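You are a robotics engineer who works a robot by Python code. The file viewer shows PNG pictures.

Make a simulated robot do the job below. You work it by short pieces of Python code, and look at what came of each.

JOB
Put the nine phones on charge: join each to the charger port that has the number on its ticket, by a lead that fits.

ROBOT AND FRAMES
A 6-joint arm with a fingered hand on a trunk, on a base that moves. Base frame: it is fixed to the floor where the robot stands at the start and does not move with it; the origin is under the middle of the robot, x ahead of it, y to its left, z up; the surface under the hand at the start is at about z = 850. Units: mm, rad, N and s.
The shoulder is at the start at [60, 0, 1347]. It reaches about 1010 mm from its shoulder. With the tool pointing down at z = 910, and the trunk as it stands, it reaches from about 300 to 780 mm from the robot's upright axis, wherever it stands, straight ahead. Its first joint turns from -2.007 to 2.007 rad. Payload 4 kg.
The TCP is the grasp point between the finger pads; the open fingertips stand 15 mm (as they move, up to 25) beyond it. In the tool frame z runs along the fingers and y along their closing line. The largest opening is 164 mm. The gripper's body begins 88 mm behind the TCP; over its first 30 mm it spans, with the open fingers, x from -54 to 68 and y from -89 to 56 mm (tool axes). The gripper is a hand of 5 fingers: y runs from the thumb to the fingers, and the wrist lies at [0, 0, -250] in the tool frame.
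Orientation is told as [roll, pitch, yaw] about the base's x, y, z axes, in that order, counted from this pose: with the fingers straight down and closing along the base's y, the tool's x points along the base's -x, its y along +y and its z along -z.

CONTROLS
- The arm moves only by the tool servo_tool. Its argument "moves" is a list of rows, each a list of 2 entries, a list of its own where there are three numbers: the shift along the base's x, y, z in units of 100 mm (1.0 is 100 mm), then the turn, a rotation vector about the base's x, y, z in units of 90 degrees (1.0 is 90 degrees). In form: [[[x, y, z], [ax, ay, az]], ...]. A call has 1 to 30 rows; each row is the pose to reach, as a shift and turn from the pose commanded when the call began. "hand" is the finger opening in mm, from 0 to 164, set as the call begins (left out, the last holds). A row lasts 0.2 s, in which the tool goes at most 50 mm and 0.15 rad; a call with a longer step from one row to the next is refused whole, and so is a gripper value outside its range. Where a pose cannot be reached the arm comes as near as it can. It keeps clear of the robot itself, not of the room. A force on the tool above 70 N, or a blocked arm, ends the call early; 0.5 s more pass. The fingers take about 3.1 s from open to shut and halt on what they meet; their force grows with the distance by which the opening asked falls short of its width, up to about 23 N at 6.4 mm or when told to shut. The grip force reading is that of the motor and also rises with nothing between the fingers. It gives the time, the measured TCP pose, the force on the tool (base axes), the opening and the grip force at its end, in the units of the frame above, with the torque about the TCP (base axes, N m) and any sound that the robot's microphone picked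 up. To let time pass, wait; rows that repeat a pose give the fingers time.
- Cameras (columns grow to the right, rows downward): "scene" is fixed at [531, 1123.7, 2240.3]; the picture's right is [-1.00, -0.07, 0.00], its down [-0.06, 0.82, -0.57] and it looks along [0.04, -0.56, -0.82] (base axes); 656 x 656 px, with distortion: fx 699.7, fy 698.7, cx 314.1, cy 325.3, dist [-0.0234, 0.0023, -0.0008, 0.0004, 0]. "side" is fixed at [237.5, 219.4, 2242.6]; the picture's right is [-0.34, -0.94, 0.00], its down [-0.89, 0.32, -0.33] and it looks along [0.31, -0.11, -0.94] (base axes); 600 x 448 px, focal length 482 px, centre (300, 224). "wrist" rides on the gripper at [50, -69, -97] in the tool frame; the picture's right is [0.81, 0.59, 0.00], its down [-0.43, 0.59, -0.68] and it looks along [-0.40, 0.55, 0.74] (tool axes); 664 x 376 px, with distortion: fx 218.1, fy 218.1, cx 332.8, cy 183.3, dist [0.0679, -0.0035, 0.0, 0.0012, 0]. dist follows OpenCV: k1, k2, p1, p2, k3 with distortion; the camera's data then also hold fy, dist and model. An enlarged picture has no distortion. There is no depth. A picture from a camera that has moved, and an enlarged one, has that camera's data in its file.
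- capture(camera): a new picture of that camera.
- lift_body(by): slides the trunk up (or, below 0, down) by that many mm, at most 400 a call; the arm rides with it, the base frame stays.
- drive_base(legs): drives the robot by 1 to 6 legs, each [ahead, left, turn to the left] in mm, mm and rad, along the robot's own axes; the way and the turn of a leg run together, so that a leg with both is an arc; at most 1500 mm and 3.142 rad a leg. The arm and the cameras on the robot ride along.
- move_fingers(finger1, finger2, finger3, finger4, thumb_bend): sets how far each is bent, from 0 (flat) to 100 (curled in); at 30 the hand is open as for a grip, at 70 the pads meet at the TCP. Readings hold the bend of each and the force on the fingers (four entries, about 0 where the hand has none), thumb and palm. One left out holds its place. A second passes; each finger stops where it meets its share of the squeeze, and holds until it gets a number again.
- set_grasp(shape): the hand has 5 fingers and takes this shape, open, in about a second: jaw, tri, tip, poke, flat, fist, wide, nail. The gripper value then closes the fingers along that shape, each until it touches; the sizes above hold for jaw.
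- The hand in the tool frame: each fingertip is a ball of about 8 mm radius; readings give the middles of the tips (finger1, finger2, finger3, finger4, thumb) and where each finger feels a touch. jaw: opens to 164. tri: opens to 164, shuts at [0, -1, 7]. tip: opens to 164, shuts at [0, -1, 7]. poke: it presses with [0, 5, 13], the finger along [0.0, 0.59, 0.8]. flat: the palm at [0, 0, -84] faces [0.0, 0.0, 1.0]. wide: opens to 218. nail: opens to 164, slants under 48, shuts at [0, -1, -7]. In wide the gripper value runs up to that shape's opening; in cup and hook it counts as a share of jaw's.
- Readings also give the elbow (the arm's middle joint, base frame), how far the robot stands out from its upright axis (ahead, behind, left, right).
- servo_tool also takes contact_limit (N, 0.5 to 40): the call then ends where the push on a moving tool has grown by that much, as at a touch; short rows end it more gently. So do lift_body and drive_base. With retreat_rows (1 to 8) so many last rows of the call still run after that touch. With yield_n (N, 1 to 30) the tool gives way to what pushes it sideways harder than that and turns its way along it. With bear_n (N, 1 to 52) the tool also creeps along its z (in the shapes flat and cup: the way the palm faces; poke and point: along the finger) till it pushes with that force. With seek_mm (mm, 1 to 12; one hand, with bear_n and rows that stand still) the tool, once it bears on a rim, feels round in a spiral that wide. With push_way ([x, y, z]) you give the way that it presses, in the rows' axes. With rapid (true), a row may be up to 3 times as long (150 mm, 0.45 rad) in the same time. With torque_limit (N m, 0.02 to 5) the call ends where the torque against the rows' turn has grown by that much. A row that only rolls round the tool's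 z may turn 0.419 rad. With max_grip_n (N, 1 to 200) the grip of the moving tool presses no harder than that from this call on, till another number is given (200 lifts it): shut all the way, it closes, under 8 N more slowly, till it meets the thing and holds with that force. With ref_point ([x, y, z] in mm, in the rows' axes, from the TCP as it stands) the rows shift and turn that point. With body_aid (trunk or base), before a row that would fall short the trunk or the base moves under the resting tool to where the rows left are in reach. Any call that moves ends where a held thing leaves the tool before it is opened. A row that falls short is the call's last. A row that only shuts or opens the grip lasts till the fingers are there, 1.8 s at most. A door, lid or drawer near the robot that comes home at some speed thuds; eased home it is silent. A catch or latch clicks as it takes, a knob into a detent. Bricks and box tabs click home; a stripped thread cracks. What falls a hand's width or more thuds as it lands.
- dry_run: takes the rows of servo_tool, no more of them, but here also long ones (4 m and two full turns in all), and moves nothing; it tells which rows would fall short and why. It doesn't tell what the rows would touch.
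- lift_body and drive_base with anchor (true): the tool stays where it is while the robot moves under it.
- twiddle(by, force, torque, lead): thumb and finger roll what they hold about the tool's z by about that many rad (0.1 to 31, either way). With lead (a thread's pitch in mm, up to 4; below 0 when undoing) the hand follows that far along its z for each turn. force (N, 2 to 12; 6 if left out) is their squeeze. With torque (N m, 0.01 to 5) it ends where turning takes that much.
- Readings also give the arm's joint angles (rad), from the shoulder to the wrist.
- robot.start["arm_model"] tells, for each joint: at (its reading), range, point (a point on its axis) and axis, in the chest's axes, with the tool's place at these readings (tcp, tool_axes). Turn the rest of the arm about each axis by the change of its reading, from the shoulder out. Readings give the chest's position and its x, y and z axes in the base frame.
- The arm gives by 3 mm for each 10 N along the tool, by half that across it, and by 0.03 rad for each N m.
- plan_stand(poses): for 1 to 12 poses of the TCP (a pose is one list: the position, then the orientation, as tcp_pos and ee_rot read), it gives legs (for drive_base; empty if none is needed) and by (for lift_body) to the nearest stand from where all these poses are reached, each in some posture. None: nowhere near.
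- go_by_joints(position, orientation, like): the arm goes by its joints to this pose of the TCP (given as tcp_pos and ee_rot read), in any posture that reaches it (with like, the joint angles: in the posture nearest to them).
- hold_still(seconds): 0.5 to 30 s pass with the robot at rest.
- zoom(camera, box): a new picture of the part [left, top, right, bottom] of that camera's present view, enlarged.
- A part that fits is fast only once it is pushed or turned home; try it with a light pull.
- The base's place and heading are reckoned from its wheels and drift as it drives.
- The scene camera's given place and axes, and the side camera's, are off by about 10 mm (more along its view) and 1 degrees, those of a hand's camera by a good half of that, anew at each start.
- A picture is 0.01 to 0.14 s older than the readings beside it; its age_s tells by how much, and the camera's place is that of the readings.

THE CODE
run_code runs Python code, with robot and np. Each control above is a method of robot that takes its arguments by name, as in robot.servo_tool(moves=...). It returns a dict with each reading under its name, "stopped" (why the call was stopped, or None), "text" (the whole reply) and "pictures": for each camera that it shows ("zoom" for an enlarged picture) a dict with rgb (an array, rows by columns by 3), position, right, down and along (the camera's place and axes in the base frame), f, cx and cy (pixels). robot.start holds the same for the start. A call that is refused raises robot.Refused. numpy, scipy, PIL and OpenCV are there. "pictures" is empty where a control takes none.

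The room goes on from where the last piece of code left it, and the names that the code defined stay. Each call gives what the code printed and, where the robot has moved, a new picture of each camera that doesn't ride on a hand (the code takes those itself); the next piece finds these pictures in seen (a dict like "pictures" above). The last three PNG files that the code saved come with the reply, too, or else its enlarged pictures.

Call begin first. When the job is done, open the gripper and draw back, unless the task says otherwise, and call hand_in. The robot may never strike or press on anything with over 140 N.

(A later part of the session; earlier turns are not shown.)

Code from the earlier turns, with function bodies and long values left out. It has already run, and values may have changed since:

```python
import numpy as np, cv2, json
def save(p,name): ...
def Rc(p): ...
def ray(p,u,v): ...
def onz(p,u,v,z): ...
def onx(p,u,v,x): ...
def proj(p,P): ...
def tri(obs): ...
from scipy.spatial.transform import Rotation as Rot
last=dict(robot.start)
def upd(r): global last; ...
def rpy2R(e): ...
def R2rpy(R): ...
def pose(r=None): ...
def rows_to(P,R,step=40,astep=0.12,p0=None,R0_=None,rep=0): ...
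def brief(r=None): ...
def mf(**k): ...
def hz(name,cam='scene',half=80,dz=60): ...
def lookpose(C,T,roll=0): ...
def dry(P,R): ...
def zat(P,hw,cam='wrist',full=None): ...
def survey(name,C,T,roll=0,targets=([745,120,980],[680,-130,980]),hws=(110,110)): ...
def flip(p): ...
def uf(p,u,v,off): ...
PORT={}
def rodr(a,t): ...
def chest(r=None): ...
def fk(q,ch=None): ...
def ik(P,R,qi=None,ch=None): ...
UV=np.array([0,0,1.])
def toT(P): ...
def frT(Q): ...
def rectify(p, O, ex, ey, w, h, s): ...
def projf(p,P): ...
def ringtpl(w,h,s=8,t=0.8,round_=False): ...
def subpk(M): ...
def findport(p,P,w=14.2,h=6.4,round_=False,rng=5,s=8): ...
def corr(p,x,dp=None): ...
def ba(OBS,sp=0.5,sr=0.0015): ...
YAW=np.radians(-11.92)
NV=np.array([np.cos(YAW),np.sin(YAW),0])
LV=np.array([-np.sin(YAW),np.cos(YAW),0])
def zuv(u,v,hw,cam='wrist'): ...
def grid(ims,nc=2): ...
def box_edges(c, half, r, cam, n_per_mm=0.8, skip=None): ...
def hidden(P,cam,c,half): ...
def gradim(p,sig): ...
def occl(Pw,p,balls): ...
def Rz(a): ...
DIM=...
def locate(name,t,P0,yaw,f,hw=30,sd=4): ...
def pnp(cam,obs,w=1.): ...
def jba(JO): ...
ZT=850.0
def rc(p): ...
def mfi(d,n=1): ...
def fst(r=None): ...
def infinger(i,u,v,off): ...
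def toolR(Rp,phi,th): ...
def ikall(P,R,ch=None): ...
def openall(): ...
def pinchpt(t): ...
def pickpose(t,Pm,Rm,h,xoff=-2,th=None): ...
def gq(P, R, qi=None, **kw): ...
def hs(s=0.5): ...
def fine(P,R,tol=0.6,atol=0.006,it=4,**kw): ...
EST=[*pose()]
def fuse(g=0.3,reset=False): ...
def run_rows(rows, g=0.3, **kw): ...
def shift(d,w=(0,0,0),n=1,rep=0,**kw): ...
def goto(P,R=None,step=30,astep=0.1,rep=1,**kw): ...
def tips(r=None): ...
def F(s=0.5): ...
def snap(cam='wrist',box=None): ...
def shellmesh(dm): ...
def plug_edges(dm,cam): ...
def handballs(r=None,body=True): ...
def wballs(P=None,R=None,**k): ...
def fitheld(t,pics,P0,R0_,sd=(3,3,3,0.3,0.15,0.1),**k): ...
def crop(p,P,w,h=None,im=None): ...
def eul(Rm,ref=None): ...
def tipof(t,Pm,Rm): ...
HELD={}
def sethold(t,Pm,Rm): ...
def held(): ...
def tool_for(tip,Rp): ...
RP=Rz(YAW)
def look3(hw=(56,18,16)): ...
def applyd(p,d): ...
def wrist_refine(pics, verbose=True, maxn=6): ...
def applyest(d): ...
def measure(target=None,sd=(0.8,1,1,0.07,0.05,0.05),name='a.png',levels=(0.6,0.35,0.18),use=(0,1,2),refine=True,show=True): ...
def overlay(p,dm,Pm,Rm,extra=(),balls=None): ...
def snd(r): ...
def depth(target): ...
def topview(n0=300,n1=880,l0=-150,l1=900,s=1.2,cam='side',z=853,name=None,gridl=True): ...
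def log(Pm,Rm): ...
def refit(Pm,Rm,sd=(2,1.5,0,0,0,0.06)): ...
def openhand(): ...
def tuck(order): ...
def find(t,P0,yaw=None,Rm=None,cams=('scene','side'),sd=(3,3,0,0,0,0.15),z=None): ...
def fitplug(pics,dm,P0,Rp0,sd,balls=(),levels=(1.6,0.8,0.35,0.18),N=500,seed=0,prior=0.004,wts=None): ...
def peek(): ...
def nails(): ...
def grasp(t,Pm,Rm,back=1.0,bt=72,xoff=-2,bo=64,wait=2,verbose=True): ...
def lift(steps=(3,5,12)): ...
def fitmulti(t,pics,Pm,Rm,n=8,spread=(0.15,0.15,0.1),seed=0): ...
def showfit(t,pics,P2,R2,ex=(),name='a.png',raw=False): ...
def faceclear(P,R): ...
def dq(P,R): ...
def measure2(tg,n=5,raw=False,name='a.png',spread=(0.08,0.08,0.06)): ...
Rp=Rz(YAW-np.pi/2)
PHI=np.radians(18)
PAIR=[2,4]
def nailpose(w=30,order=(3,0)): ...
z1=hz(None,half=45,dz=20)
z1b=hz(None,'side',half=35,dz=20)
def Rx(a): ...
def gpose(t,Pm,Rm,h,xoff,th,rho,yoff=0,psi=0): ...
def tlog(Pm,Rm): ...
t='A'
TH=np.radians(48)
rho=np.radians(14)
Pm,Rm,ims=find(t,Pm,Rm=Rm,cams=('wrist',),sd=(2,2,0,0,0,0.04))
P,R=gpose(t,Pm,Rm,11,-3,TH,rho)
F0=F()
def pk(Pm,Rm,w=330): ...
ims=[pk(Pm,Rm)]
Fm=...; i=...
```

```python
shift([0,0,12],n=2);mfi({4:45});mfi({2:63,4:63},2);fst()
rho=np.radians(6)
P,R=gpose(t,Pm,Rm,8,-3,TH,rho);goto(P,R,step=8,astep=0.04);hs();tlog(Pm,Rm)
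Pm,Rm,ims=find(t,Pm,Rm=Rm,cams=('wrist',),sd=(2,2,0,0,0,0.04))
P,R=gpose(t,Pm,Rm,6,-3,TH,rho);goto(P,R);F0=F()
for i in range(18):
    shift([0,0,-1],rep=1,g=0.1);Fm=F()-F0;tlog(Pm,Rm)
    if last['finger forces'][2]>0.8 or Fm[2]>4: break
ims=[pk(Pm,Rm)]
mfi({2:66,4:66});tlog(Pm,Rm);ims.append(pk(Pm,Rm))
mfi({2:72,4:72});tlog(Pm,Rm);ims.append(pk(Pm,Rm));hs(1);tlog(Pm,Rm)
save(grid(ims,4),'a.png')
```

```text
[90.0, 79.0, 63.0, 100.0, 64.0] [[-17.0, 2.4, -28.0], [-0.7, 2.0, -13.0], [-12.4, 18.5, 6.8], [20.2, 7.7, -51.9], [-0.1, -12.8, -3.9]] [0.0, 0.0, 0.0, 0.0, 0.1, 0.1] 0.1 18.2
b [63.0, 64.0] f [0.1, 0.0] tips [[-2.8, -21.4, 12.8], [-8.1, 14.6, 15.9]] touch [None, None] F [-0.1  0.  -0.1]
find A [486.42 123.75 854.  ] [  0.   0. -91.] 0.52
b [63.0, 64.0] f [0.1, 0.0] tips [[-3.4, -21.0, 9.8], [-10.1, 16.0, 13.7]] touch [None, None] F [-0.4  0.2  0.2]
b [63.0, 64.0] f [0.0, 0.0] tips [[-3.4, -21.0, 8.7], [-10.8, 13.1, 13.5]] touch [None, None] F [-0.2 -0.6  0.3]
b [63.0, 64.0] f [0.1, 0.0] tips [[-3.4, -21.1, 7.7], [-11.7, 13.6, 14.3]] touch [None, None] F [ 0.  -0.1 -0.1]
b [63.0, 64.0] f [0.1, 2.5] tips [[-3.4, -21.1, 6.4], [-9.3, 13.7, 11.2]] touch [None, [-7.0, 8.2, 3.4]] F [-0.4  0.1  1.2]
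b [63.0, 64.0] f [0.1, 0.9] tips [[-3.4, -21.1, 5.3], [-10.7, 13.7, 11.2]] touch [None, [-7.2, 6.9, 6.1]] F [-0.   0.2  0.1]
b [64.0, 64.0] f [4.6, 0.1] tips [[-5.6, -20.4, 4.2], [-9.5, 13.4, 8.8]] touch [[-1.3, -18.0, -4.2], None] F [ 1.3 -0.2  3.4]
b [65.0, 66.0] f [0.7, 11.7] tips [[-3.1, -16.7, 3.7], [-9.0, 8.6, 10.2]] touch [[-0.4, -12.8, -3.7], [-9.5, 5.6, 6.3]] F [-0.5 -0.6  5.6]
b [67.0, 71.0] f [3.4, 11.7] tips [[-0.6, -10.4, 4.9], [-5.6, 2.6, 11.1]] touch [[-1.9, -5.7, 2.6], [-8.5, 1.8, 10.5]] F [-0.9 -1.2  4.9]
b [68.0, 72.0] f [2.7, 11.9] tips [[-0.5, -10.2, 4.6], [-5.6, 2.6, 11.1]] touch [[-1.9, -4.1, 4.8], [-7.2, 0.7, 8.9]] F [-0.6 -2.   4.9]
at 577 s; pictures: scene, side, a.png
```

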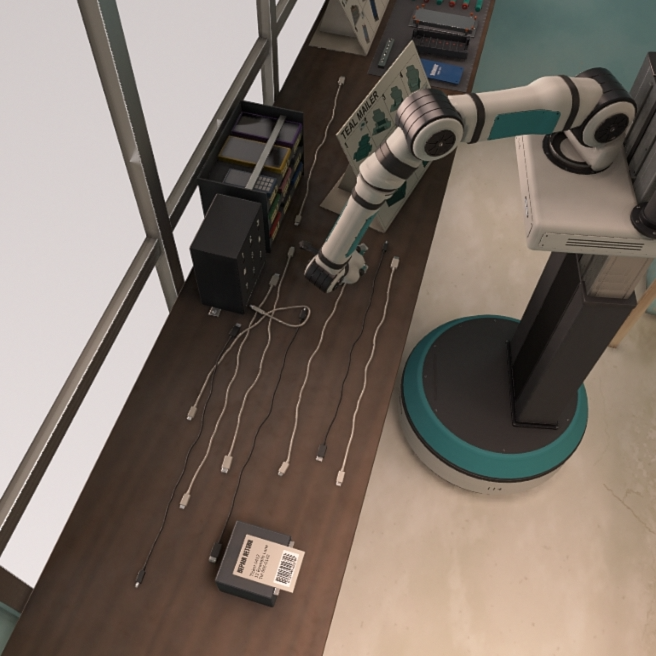

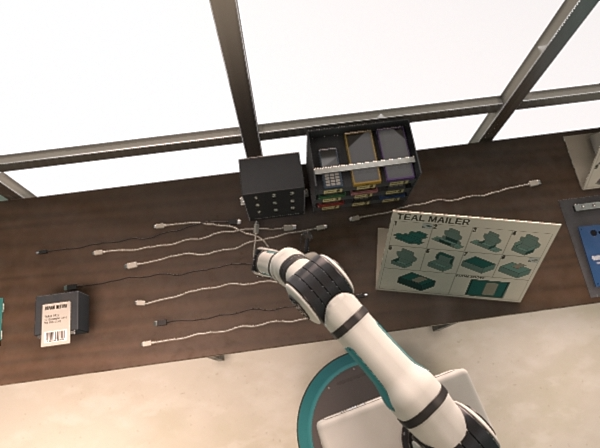

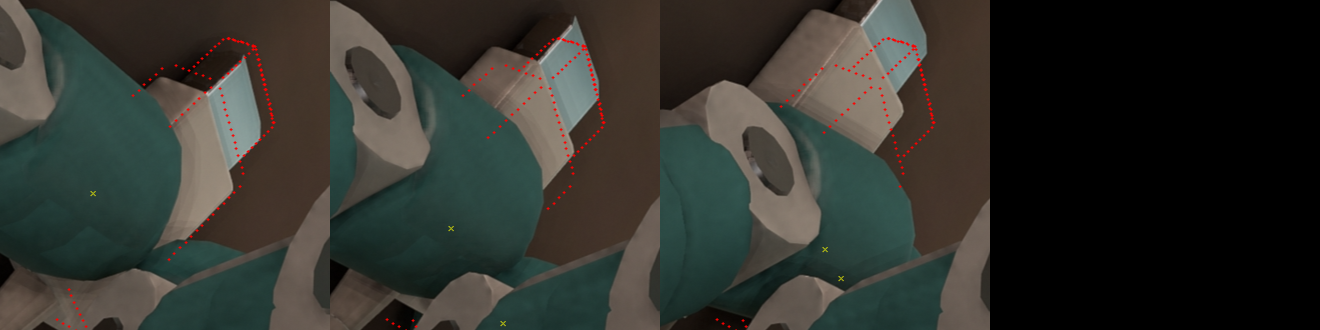

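```python
mfi({2:55,4:45});shift([0,0,20],n=2);shift([0,0,110],n=5)
gq(np.array([540,200,1050.]),toolR(Rz(np.radians(-50)),PHI,TH))
openhand();tuck([2,0,4]);mfi({1:63,3:63},2);fst()
PHI=np.radians(-54);AV=np.array([np.cos(PHI),np.sin(PHI),0]);PAIR=[1,3];TH=np.radians(53)
gq(np.array([540,200,1050.]),toolR(Rz(np.radians(-50)),PHI,TH))
Pm,Rm,ims=find('A',Pm+Rm[:,0]*5,Rm=Rm,cams=('side',),sd=(5,5,0,0,0,0.2))
P,R=pickpose(t,Pm,Rm,120);gq(P,R)
Pm,Rm=grasp(t,Pm,Rm,back=2.5,bt=71.5,xoff=-4);ims=lift()
save(grid([cv2.resize(i,(220,220)) for i in ims],6),'b.png')
```

```text
[90.0, 63.0, 100.0, 63.0, 86.0] [[-14.3, 9.0, -28.8], [14.1, 17.9, 6.7], [13.8, -17.9, -54.3], [-22.0, -6.9, 7.7], [0.4, 12.5, -10.0]] [0.0, 0.1, 0.1, 0.1, 0.0, 0.1] 0.1 9.2
find A [492.88 120.92 854.  ] [  0.    0.  -81.9] 0.6
find A [493.92 120.9  854.  ] [  0.    0.  -81.8] 0.6
b [64.0, 64.0] f [1.4, 2.3] tips [[-4.0, -18.4, 4.2], [-4.1, 19.3, 3.6]] touch [[2.6, -15.9, -3.4], [0.4, 16.4, -4.5]] F [0.2 0.1 3.5]
b [66.0, 66.0] f [0.1, 0.1] tips [[-3.9, -14.5, 6.3], [-5.0, 16.7, 6.7]] touch [None, None] F [ 0.1  0.4 -0.2]
b [66.0, 66.0] f [4.3, 4.5] tips [[-1.8, -12.4, 7.2], [-1.5, 13.1, 6.3]] touch [[-1.0, -7.1, 3.2], [-1.3, 9.5, 3.0]] F [-0.4  0.2  1.3]
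b [66.0, 66.0] f [4.6, 4.5] tips [[-3.6, -13.4, 7.2], [-4.4, 12.1, 6.3]] touch [[-3.1, -8.4, 2.6], [-4.8, 8.6, 3.7]] F [-1.3 -0.1  2.5]
b [68.0, 68.0] f [3.4, 2.8] tips [[-3.8, -10.8, 7.5], [-4.1, 9.6, 7.2]] touch [[-7.6, -10.6, 4.7], [-3.8, 8.0, -0.0]] F [-0.  -0.   2.4]
b [67.0, 69.0] f [3.4, 2.2] tips [[-3.5, -11.1, 7.0], [-5.5, 6.5, 6.3]] touch [[-6.6, -11.0, 2.6], [-1.1, 6.0, -2.6]] F [ 0.4 -0.1 -0.2]
b [68.0, 71.0] f [0.1, 0.0] tips [[-4.9, -10.6, 7.0], [-5.5, 4.5, 7.6]] touch [None, None] F [0.2 0.  0.1]
lost None
at 642 s; pictures: scene, side, b.png
```

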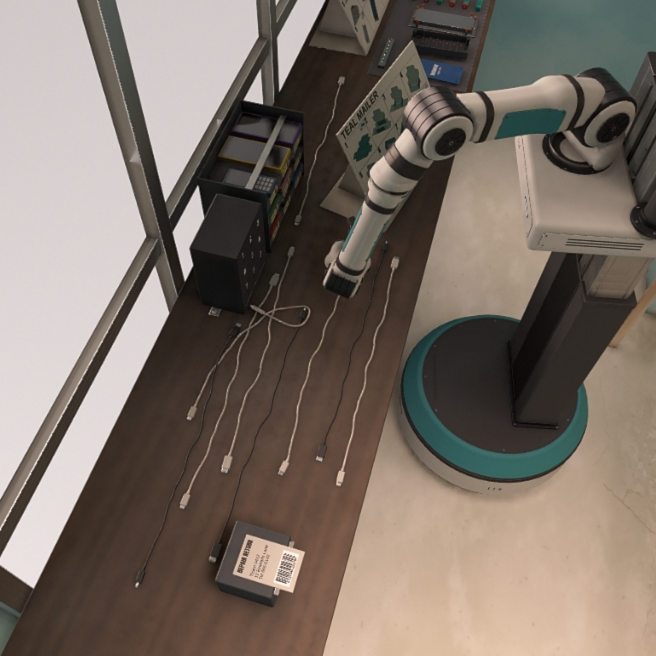

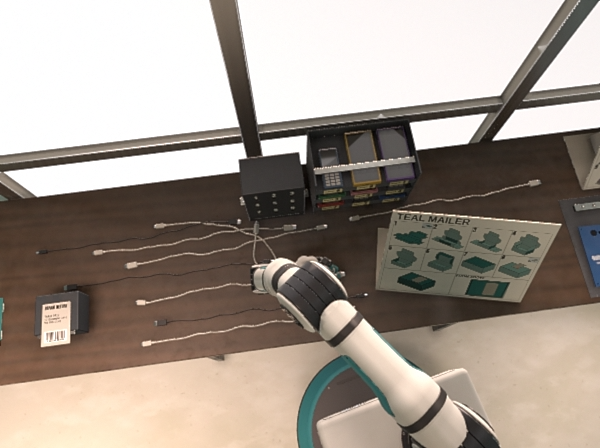

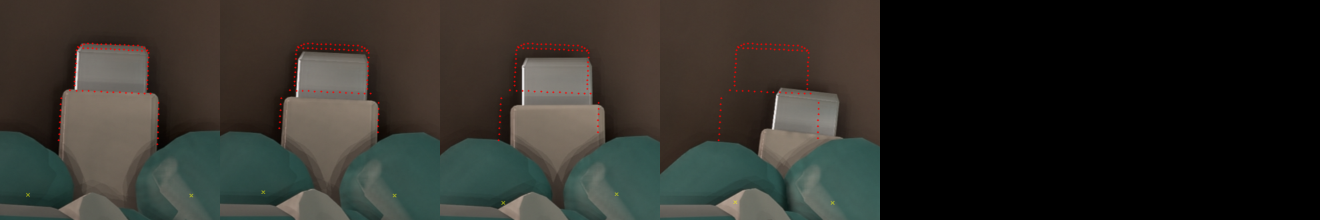

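```python
Pm,Rm=held();HELD.clear();mfi({1:58,3:58});shift([0,0,130],n=5)
gq(np.array([540,200,1050.]),toolR(Rz(np.radians(-50)),PHI,TH))
PHI=np.radians(18);AV=np.array([np.cos(PHI),np.sin(PHI),0]);PAIR=[2,4];TH=np.radians(45)
gq(np.array([540,200,1050.]),toolR(Rz(np.radians(-50)),PHI,TH))
openhand();tuck([3,0,1])
def tready(b=60):
    mfi({4:30,2:b});mfi({4:30});mfi({4:45});mfi({4:b-1});hs(0.5)
tready();fst()
Pm,Rm,ims=find('A',Pm,Rm=Rm,cams=('side',),sd=(5,5,0,0,0,0.2))
def tgrasp(t,Pm,Rm,xoff=-2,yoff=0,press=3,b1=66,b2=75,th=None,rho=0,psi=0,verbose=True):
    th=th or TH
    P,R=gpose(t,Pm,Rm,12,xoff,th,rho,yoff,psi);goto(P,R,step=15);hs()
    Pm,Rm,ims=find(t,Pm,Rm=Rm,cams=('wrist',),sd=(2,2,0,0,0,0.05))
    P,R=gpose(t,Pm,Rm,6,xoff,th,rho,yoff,psi);goto(P,R,g=0.2);F0=F()
    for i in range(14):
        shift([0,0,-1],rep=1,g=0.1);Fm=F()-F0
        if Fm[2]>press or last['finger forces'][2]>press+1: break
    tlog(Pm,Rm);mfi({2:b1,4:b1});tlog(Pm,Rm);mfi({2:b2,4:b2});tlog(Pm,Rm)
    sethold(t,Pm,Rm);return Pm,Rm
P,R=gpose(t,Pm,Rm,110,-2,TH,0);gq(P,R)
Pm,Rm=tgrasp(t,Pm,Rm);ims=[peek()]
r=shift([0,0,30],n=6);hs();tlog(*held());ims.append(peek());hs(3);tlog(*held());ims.append(peek());save(grid(ims,3),'a.png')
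```

```text
[90.0, 80.0, 60.0, 100.0, 59.0] [[-16.5, 3.9, -28.6], [-4.6, -2.9, -10.4], [-17.5, 22.9, 6.6], [20.7, 7.5, -51.5], [0.2, -26.4, 4.5]] [0.0, 0.1, 0.0, 0.1, 0.0, 0.0] 0.0 33.0
find A [490.57 117.85 854.01] [ -0.1  -0.1 -87.8] 0.59
find A [491.27 119.14 854.  ] [ -0.1  -0.1 -88.5] 0.5
b [60.0, 59.0] f [4.2, 0.1] tips [[-3.4, -26.9, 3.3], [-5.3, 24.6, 5.5]] touch [[-0.1, -24.0, -5.2], None] F [-0.3 -0.1  3.8]
b [65.0, 68.0] f [1.0, 0.3] tips [[-2.1, -16.1, 4.7], [-2.7, 10.9, 9.4]] touch [[0.2, -11.4, -0.2], [-3.4, 6.0, 3.4]] F [-0.5 -0.4  1.4]
b [67.0, 70.0] f [7.1, 11.1] tips [[-0.2, -13.9, 7.6], [-1.4, 8.2, 7.1]] touch [[1.0, -8.3, 6.3], [0.6, 6.2, 0.1]] F [-0.7  1.3  3.3]
b [68.0, 70.0] f [6.9, 7.7] tips [[-0.2, -13.9, 7.6], [-1.4, 8.2, 7.1]] touch [[0.9, -9.9, 5.3], [2.5, 5.7, -1.3]] F [-0.1  0.  -0.4]
b [68.0, 70.0] f [7.4, 7.9] tips [[-0.2, -13.9, 7.6], [-1.4, 8.2, 7.1]] touch [[0.6, -8.5, 5.6], [2.5, 5.6, -0.9]] F [ 0.  -0.  -0.1]
at 700 s; pictures: scene, side, a.png
```

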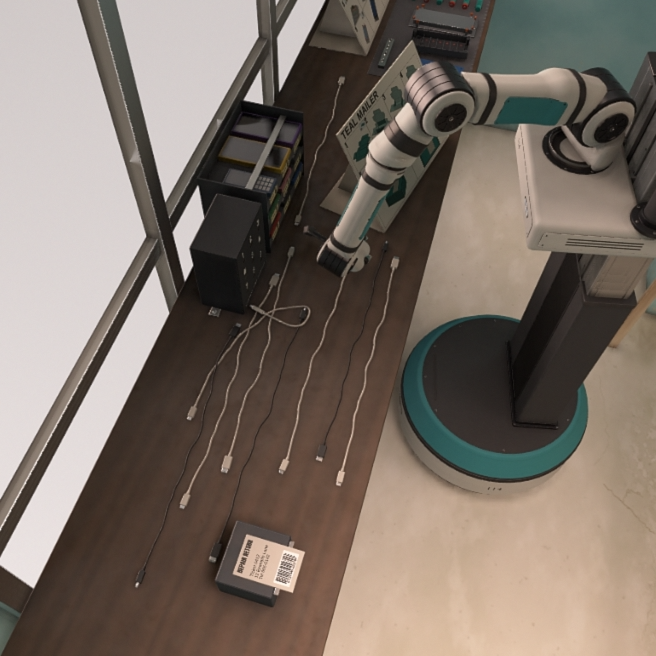

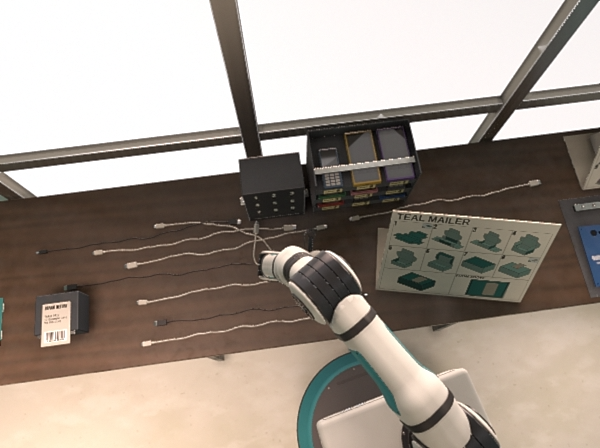

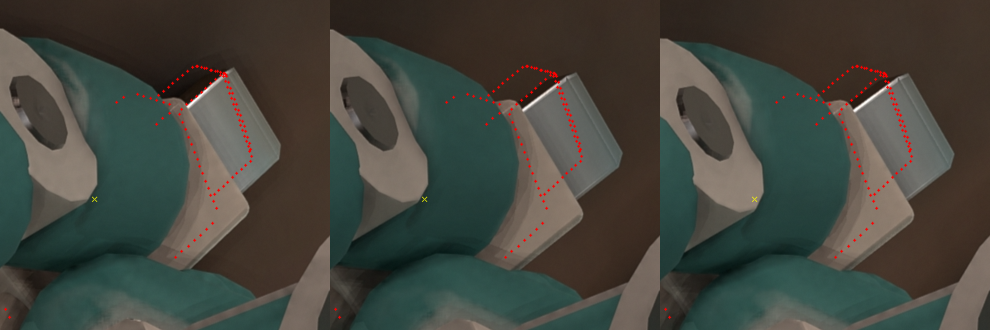

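```python
gq(np.array([550,90,915.]),toolR(Rz(np.radians(-60)),PHI,TH),step=12,astep=0.06)
gq(frT([620,240,915.]),toolR(RP,PHI,TH),step=12,astep=0.06);hs();tlog(*held());print(last['joint angles'])
tg=PORT[9]
Pm,Rm=held();sethold(t,Pm+Rm[:,0]*2-Rm[:,1]*2+Rm[:,2]*2,Rm@Rx(-0.3))
measure2(tg,n=10,raw=True,spread=(0.15,0.12,0.1));print(faceclear(*tool_for(tg+9*NV,RP)))
```

```text
b [68.0, 70.0] f [7.3, 7.5] tips [[-0.2, -13.9, 7.6], [-0.1, 9.0, 7.4]] touch [[1.4, -9.3, 5.0], [2.4, 5.4, -0.8]] F [-0.  -0.3 -0.4]
[-0.325, 1.066, 0.0, 1.881, 0.667, -0.627, 1.089]
[(0.37, [-24.0, -2.0, -5.0]), (0.37, [-23.0, -2.0, -5.0]), (0.37, [-24.0, -2.0, -5.0]), (0.37, [-24.0, -1.0, -5.0])]
tip [-44.98  12.44   2.18] rpy [-24.   -2.2  -5.5] sc 0.36
(array([-16.,  -6.,  -6., -25.,  -8.]), -40, -58)
at 707 s; pictures: scene, side, a.png
```

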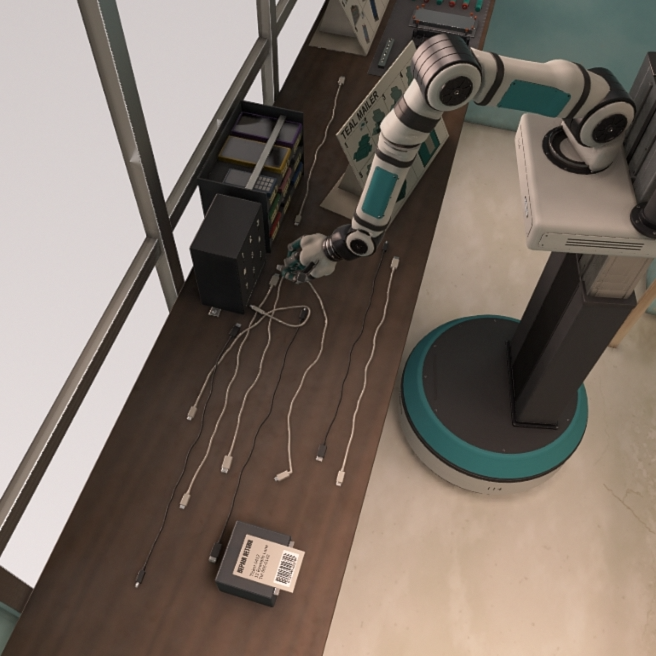

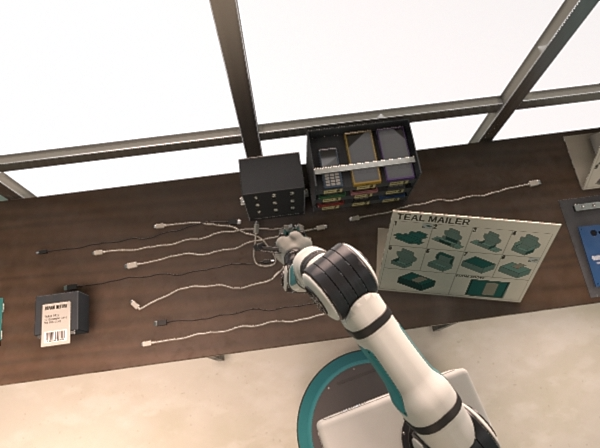

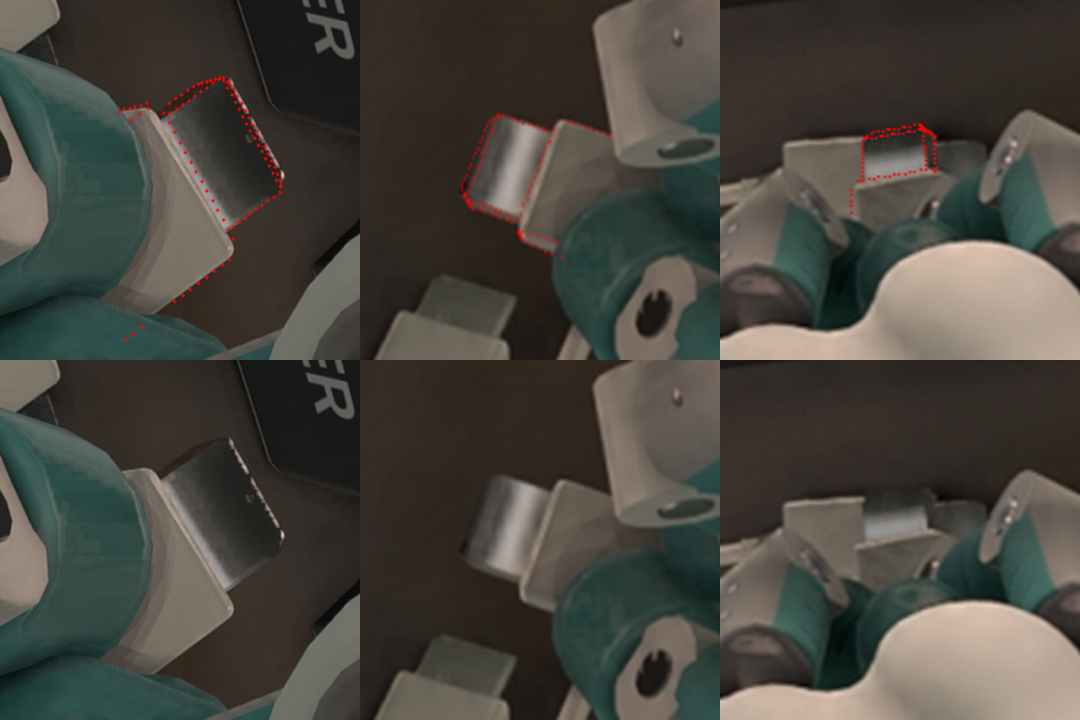

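```python
P,R=tool_for(tg-20*NV,RP);print(dq(P,R));gq(P,R,step=8,astep=0.04);hs();measure2(tg,n=4,name=None)
P,R=tool_for(tg-5*NV,RP);goto(P,R,step=5,astep=0.03);hs();measure2(tg,n=4,name='b.png')
def peck(tg,off=(0,0),start=-2,maxd=9,flim=1.4,st=0.8):
    P,R=tool_for(tg+start*NV+off[0]*LV+off[1]*UV,RP);goto(P,R,step=3,astep=0.03,g=0.05);F0=F(1.0);out=[]
    while depth(tg)[0]<maxd:
        r=shift(NV*st,rep=1,g=0.0);Fm=toT(F(0.6)-F0);out.append((round(depth(tg)[0],1),Fm.round(1).tolist()))
        if snd(r) or snd(last): print(snd(r),snd(last))
        if r['stopped'] or Fm[0]<-flim: break
    print(off,out,r['stopped'],[last['finger forces'][i] for i in PAIR]);return out
peck(tg);measure2(tg,n=2,raw=True)
```

```text
(array([-0.06,  1.11,  0.  ,  1.88, -0.25, -0.73,  1.87]), 0.0)
[(0.35, [-3.0, -7.0, 1.0]), (0.35, [-0.0, -8.0, 1.0]), (0.35, [-1.0, -8.0, 1.0]), (0.33, [-1.0, -7.0, 1.0])]
tip [-19.51   0.06   0.46] rpy [-1.9 -9.7  0.8] sc 0.35
[(0.36, [2.0, -0.0, -1.0]), (0.36, [2.0, -0.0, -1.0]), (0.36, [2.0, -0.0, -0.0]), (0.35, [1.0, 1.0, -1.0])]
tip [-4.9   0.59  0.6 ] rpy [ 2.1 -0.5 -0.4] sc 0.36
(0, 0) [(np.float64(-1.2), [0.2, -0.1, 0.6]), (np.float64(-0.4), [0.3, -0.1, 0.3]), (np.float64(0.4), [-0.8, -0.1, 0.5]), (np.float64(1.2), [-1.8, 0.9, 0.4])] None [6.7, 7.4]
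[(0.4, [-2.0, 0.0, -2.0]), (0.4, [-0.0, -0.0, -2.0])]
tip [ 0.77 -1.24 -0.21] rpy [-1.   0.2 -2.4] sc 0.41
at 719 s; pictures: scene, side, b.png, a.png
```

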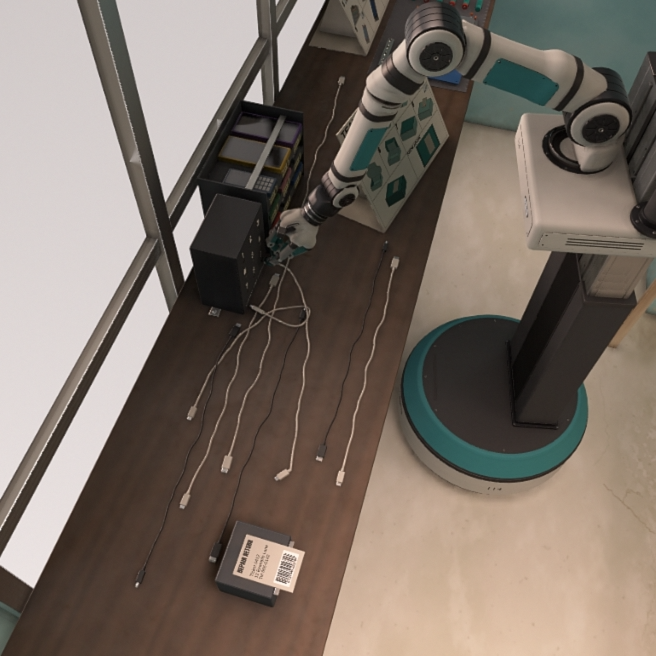

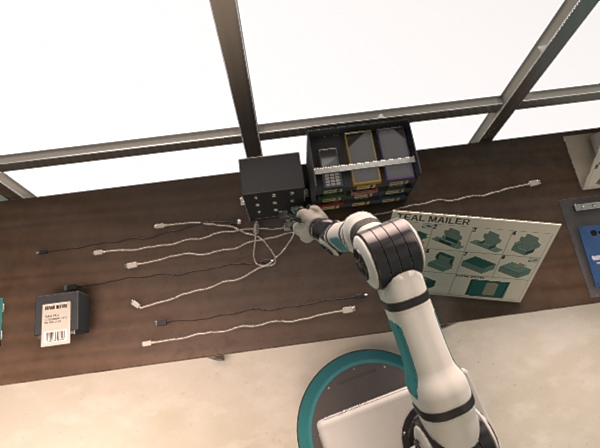

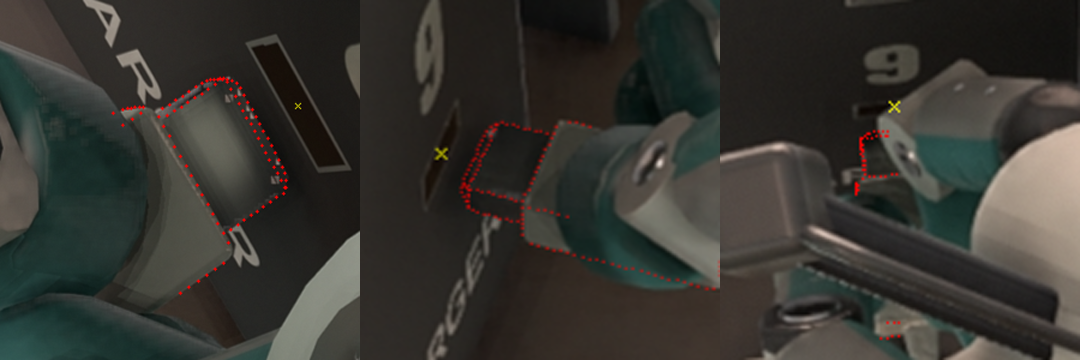

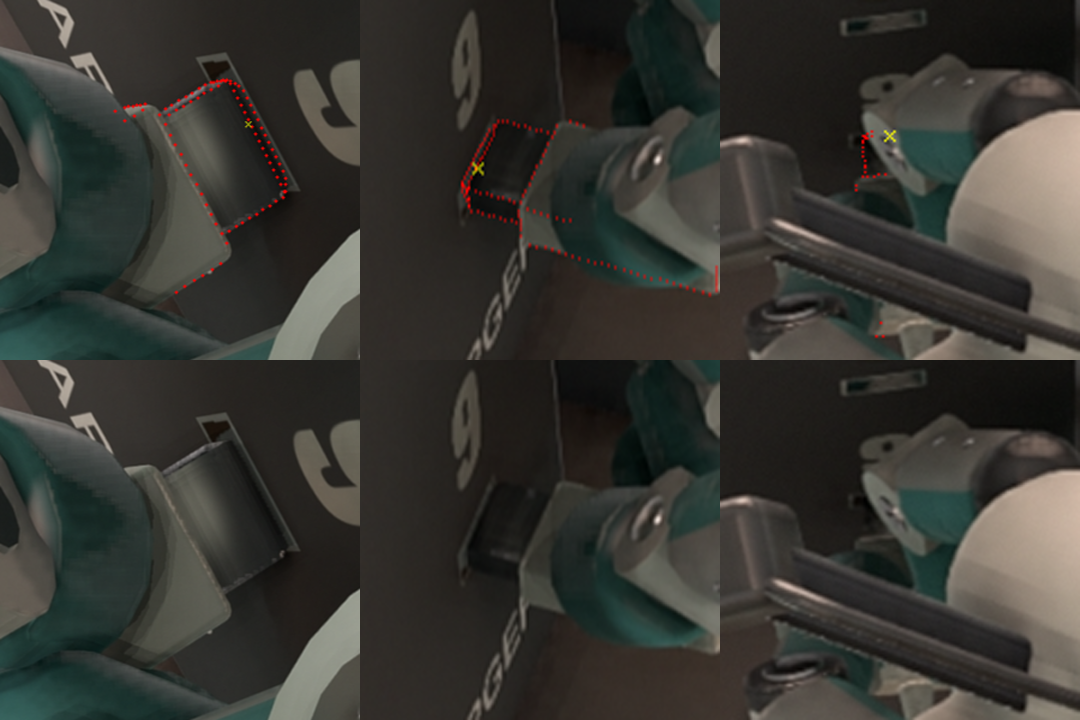

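```python
shift(-1.5*NV,rep=1,g=0);shift(1.3*LV,rep=1,g=0);F0=F(1.0);measure2(tg,n=2,name=None)
for i in range(14):
    r=shift(NV*0.8,rep=1,g=0.0);Fm=toT(F(0.6)-F0);print(depth(tg),Fm,snd(r),snd(last),[last['finger forces'][i] for i in PAIR])
    if r['stopped'] or Fm[0]<-2.2: break
measure2(tg,n=2,raw=True)
```

```text
[(0.37, [-0.0, -0.0, -1.0]), (0.36, [1.0, -1.0, -1.0])]
tip [ 0.15 -0.28  0.06] rpy [-0.6  0.1 -1.8] sc 0.38
[ 0.95 -0.28  0.06] [0.18 0.32 0.23] [] [] [7.3, 7.6]
[ 1.75 -0.28  0.06] [ 0.02  0.59 -0.2 ] [] [] [6.9, 7.2]
[ 2.55 -0.26  0.06] [-0.99  0.18 -0.16] [] [] [7.4, 7.6]
[ 3.35 -0.26  0.06] [-1.64  0.25  0.14] [] [] [6.9, 7.2]
[ 4.15 -0.26  0.06] [-1.19 -0.25  0.19] [] [] [6.8, 6.9]
[ 4.95 -0.27  0.06] [ 0.36  0.13 -0.21] [] [] [0.1, 0.1]
[ 5.75 -0.28  0.06] [ 0.54 -0.02  0.52] [] [] [0.0, 0.1]
[ 6.55 -0.28  0.06] [0.44 0.09 0.18] [] [] [0.0, 0.1]
[ 7.35 -0.28  0.06] [0.5  0.31 0.01] [] [] [0.1, 0.0]
[ 8.15 -0.28  0.06] [ 0.37 -0.01  0.31] [] [] [0.0, 0.0]
[ 8.95 -0.28  0.06] [0.62 0.17 0.62] [] [] [0.1, 0.1]
[ 9.75 -0.28  0.06] [ 0.7   0.08 -0.01] [] [] [0.1, 0.0]
[10.55 -0.28  0.06] [0.8  0.11 0.33] [] [] [0.0, 0.1]
[11.35 -0.26  0.06] [0.45 0.1  0.29] [] [] [0.1, 0.0]
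[(0.16, [4.0, -11.0, -4.0]), (0.15, [-1.0, -5.0, -2.0])]
tip [10.91 -7.53  4.88] rpy [  5.5 -10.5  -3.7] sc 0.14
at 738 s; pictures: scene, side, a.png
```

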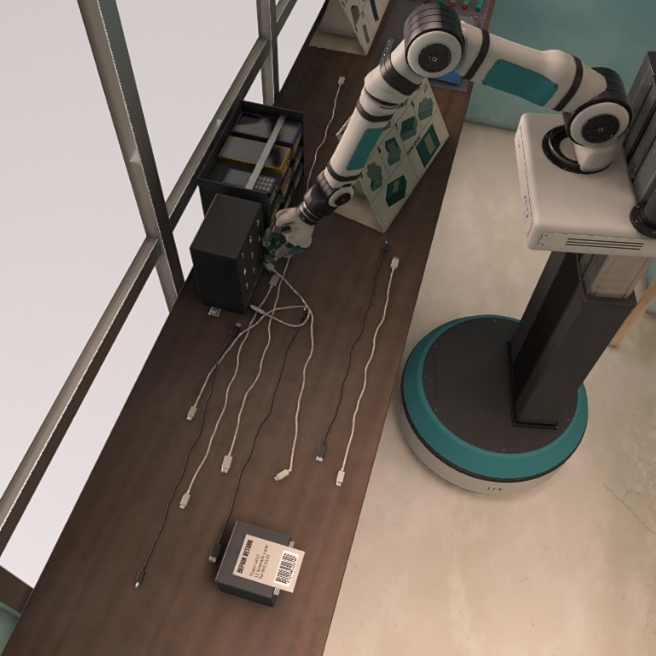

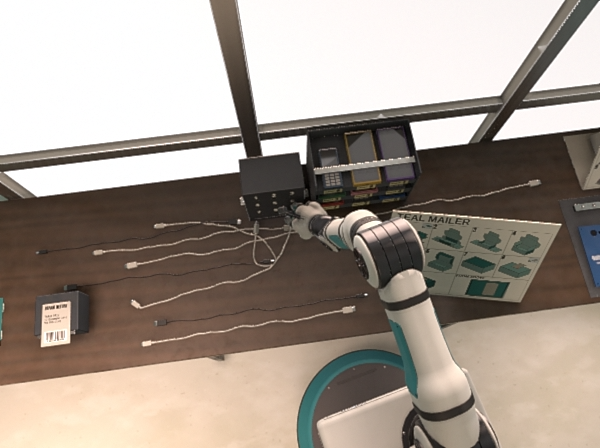

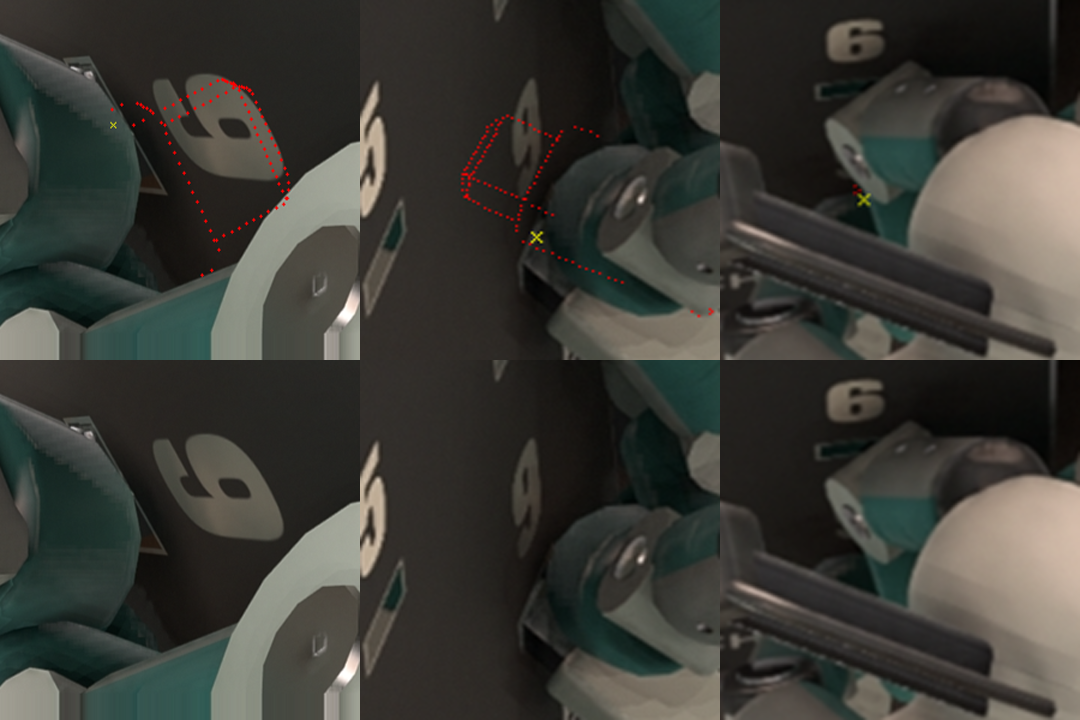

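```python
HELD.clear()
z0=zat(tg-20*NV,25,'scene')
goto(EST[0]+12*UV-4*NV,step=4);goto(EST[0]+25*UV-35*NV,step=8);goto(EST[0]+20*UV-30*NV+30*LV,toolR(RP,PHI,TH),step=8,astep=0.05);hs()
z1=zat(tg-20*NV,25,'scene');z2=zat(tg-20*NV,25,'side');z3=zat(tg-15*NV,56)
save(grid([z0['rgb'][100:556,100:556],z1['rgb'][100:556,100:556]]),'a.png');save(grid([z2,z3]),'b.png')
```

```text
at 743 s; pictures: scene, side, a.png, b.png
```

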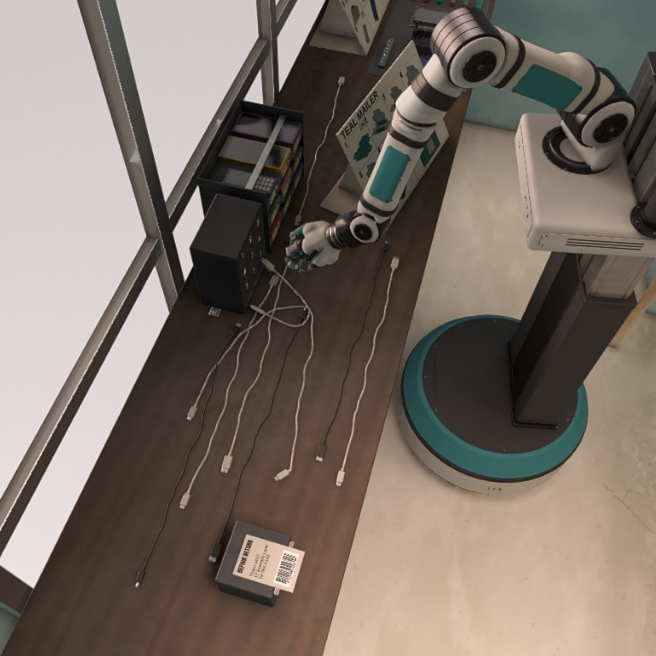

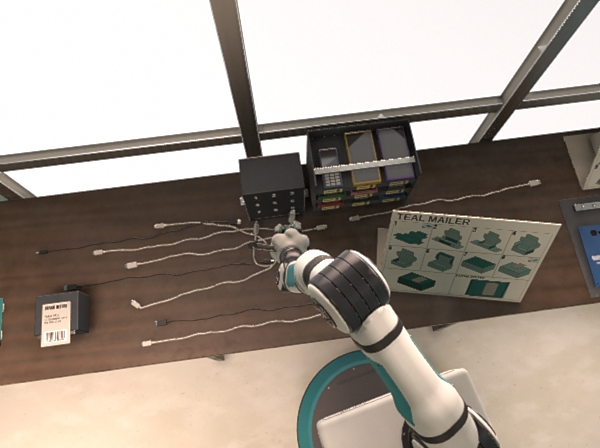

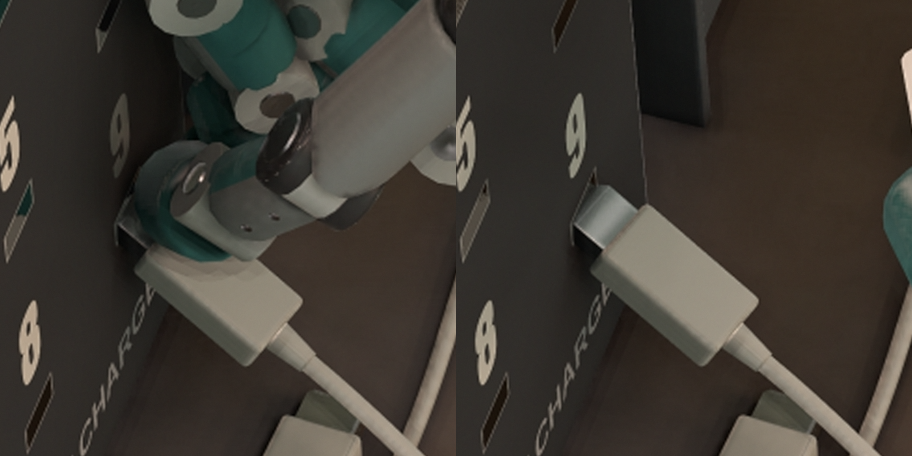

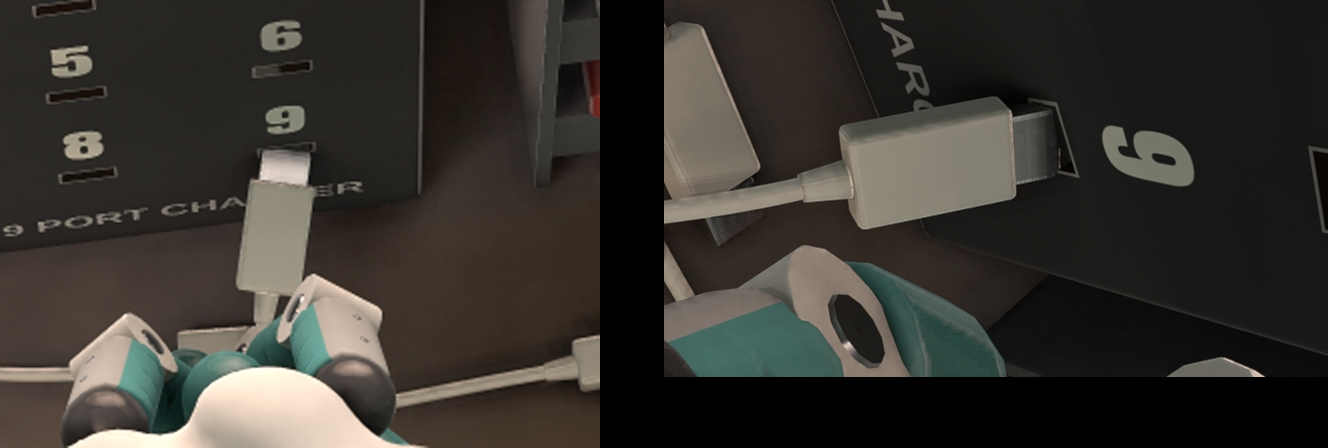

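```python
def Ry(a): return Rot.from_euler('y',a).as_matrix()
R1=RP@Rz(-0.15)@Ry(-0.4);P1=tg+1.5*NV-R1[:,0]*23.2
pics=[zat(P1,56),zat(P1,40,'scene'),zat(P1,40,'side')];pics[0]=applyd(pics[0],wrist_refine(None))
Pm,Rm,sc=fitmulti('A',pics,P1,R1,n=6);print(toT(tipof('A',Pm,Rm))-toT(tg),eul(Rm),toT(Pm),sc);showfit('A',pics,Pm,Rm,[tg])
```

```text
ports [('c', 5), ('c', 6), ('c', 2), ('c', 3), ('c', 8), ('c', 9)] corr [ 0.42 -0.03 -0.39] [ 0.8  0.5 -1.4] res [ 0.   0.   0.  -0.   0.  -0.  -0.  -0.   0.  -0.  -0.1  0. ]
[(0.53, [3.0, -25.0, -17.0]), (0.53, [3.0, -25.0, -16.0]), (0.52, [4.0, -25.0, -16.0]), (0.52, [7.0, -21.0, -18.0])]
[ 1.1  -0.46 -0.09] [  3.68 -24.46 -16.69] [674.45 229.3  892.81] 0.5274477383203962
at 743 s; pictures: a.png
```

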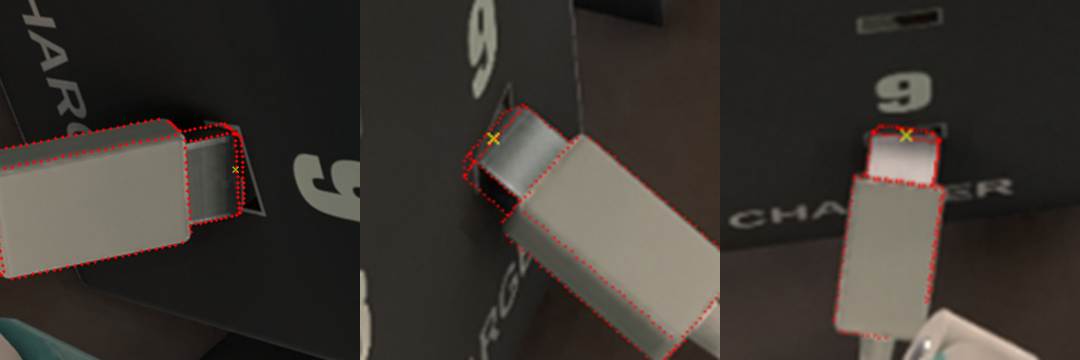

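```python
def lineR(Rp,line,th):
    y=np.array(line,float);y/=np.linalg.norm(y);z=np.array([0,0,1.])-y*y[2];z/=np.linalg.norm(z);a=np.cross(z,y)*-1
    Wd=np.array([np.cos(th)*Rp[:,0]+np.sin(th)*Rp[:,2],Rp[:,1],np.sin(th)*Rp[:,0]-np.cos(th)*Rp[:,2]]).T
    return Wd@np.array([a,y,z])
line=np.array([9.8,-27.3,-3.2]);print(np.linalg.det(lineR(RP,line,0.7)),np.degrees(Rot.from_matrix(lineR(RP,line,0.7)@toolR(RP,PHI,0.7).T).magnitude()))
tready(61);fst()
mid=np.array([-4.9,-0.3,5.4])
R=lineR(Rm,line,np.radians(42+24));C=Pm-4*Rm[:,0];P=C-R@mid;print(faceclear(P,R),dq(P,R))
goto(P+30*UV-5*NV,R,step=8,astep=0.05);hs();applyest(wrist_refine(None));goto(P+12*UV,R,step=6,g=0.1);goto(P,R,step=4,g=0.1);hs();applyest(wrist_refine(None));goto(P,R,g=0);tlog(Pm,Rm)
ims=[pk(Pm,Rm)]
for b in(64,66,67.5):
    mfi({2:b,4:b-1});tlog(Pm,Rm);ims.append(pk(Pm,Rm))
save(grid(ims,4),'a.png')
```

```text
Traceback (most recent call last):
  File "code66", line 6, in <module>
    line=np.array([9.8,-27.3,-3.2]);print(np.linalg.det(lineR(RP,line,0.7)),np.degrees(Rot.from_matrix(lineR(RP,line,0.7)@toolR(RP,PHI,0.7).T).magnitude()))
                                                                                       ~~~~~~~~~~~~~~~^^^^^^^^^^^^^^^^^^^^^^^^^^^^^^^^^^^^^^^^
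ValueError: Non-positive determinant (left-handed or null coordinate frame) in rotation matrix 0: [[-0.11  0.33 -0.94]
 [ 0.19  0.93  0.3 ]
 [-0.98  0.14  0.16]].
at 743 s; pictures: none, as the robot has not moved
```

```python
def lineR(Rp,line,th):
    y=np.array(line,float);y/=np.linalg.norm(y);z=np.array([0,0,1.])-y*y[2];z/=np.linalg.norm(z);a=np.cross(z,y)
    Wd=np.array([np.cos(th)*Rp[:,0]+np.sin(th)*Rp[:,2],Rp[:,1],np.sin(th)*Rp[:,0]-np.cos(th)*Rp[:,2]]).T
    return Wd@np.array([a,y,z])
dv=np.degrees(Rot.from_matrix(lineR(RP,line,0.7)@toolR(RP,PHI,0.7).T).magnitude());print(dv);assert dv<10
tready(61);fst()
mid=np.array([-4.9,-0.3,5.4])
R=lineR(Rm,line,np.radians(42+24));C=Pm-4*Rm[:,0];P=C-R@mid;fc=faceclear(P,R);print(fc,dq(P,R));assert max(fc[0].max(),fc[1],fc[2])<-3
goto(P+30*UV-5*NV,R,step=8,astep=0.05);hs();applyest(wrist_refine(None));goto(P+12*UV,R,step=6,g=0.1);goto(P,R,step=4,g=0.1);hs();applyest(wrist_refine(None));goto(P,R,g=0);tlog(Pm,Rm)
ims=[pk(Pm,Rm)]
for b in(64,66,67.5):
    mfi({2:b,4:b-1});tlog(Pm,Rm);ims.append(pk(Pm,Rm))
save(grid(ims,4),'a.png')
```

```text
6.533212539884991
[90.0, 81.0, 61.0, 100.0, 60.0] [[-15.5, 3.3, -27.8], [-5.8, -2.5, -11.3], [-14.5, 20.9, 6.1], [21.3, 7.8, -52.9], [-0.5, -25.8, 3.5]] [0.0, 0.0, 0.1, 0.0, 0.0, 0.0] 0.1 32.1
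(array([-37., -28., -21., -47.,  -5.]), -88, -74) (array([-0.48,  1.63,  0.  ,  1.25,  1.09, -1.41,  1.06]), 7.8)
goto err 2.1 0.061 time: 752.2
tcp_pos: [694.1, 92.7, 927.4]
ee_rot: [1.381, 1.272, -2.319]
wrist_force: [-0.4, 0.7, -0.4]
ft_torque: [0.0, 0.05, 0.0]
grip_width: 32.1
finger_force: 0.1
shape: fingers
bend: [90.0, 81.0,
ports [('c', 6), ('c', 8), ('c', 3), ('p', 6), ('p', 8)] corr [0.26 1.53 0.39] [-0.3  1.  -0.4] res [-0.   0.  -0.   0.   0.  -0.  -0.1 -0.   0.   0. ]
goto err 14.7 0.061 time: 753.5
tcp_pos: [697.9, 93.8, 922.1]
ee_rot: [1.379, 1.273, -2.321]
wrist_force: [-0.6, -0.6, -0.6]
ft_torque: [0.03, 0.03, -0.01]
grip_width: 32.1
finger_force: 0.0
shape: fingers
bend: [90.0, 8
goto err 18.3 0.053 time: 754.1
tcp_pos: [700.3, 93.1, 914.1]
ee_rot: [1.398, 1.275, -2.311]
wrist_force: [-0.8, -0.3, -0.2]
ft_torque: [-0.05, 0.0, -0.02]
grip_width: 32.1
finger_force: 0.0
shape: fingers
bend: [90.0, 8
ports [('c', 8), ('c', 6), ('c', 3), ('p', 6), ('p', 8)] corr [-0.36 -0.63 -0.5 ] [ 1.  -0.4 -0.8] res [-0.  0.  0. -0. -0.  0. -0.  0.  0. -0.]
goto err 13.0 0.053 time: 755.3
tcp_pos: [700.5, 91.9, 908.9]
ee_rot: [1.398, 1.275, -2.311]
wrist_force: [-1.0, 1.2, 0.4]
ft_torque: [-0.01, 0.0, -0.02]
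grip_width: 32.1
finger_force: 0.0
shape: fingers
bend: [90.0, 81.
b [61.0, 60.0] f [0.0, 0.0] tips [[-1.6, -21.1, 10.8], [-0.6, 27.6, 7.3]] touch [None, None] F [-1.2  0.6  0.9]
b [64.0, 64.0] f [0.0, 0.0] tips [[-1.6, -15.5, 11.9], [1.1, 21.3, 9.2]] touch [None, None] F [ 0.3 -0.   0.1]
b [66.0, 66.0] f [0.1, 0.0] tips [[0.3, -12.6, 12.1], [0.6, 17.2, 10.8]] touch [None, None] F [ 0.2 -0.2 -0.1]
b [67.0, 68.0] f [0.0, 0.0] tips [[1.4, -10.0, 12.6], [1.1, 15.7, 12.2]] touch [None, None] F [-0.2  0.2 -0. ]
at 758 s; pictures: scene, side, a.png
```

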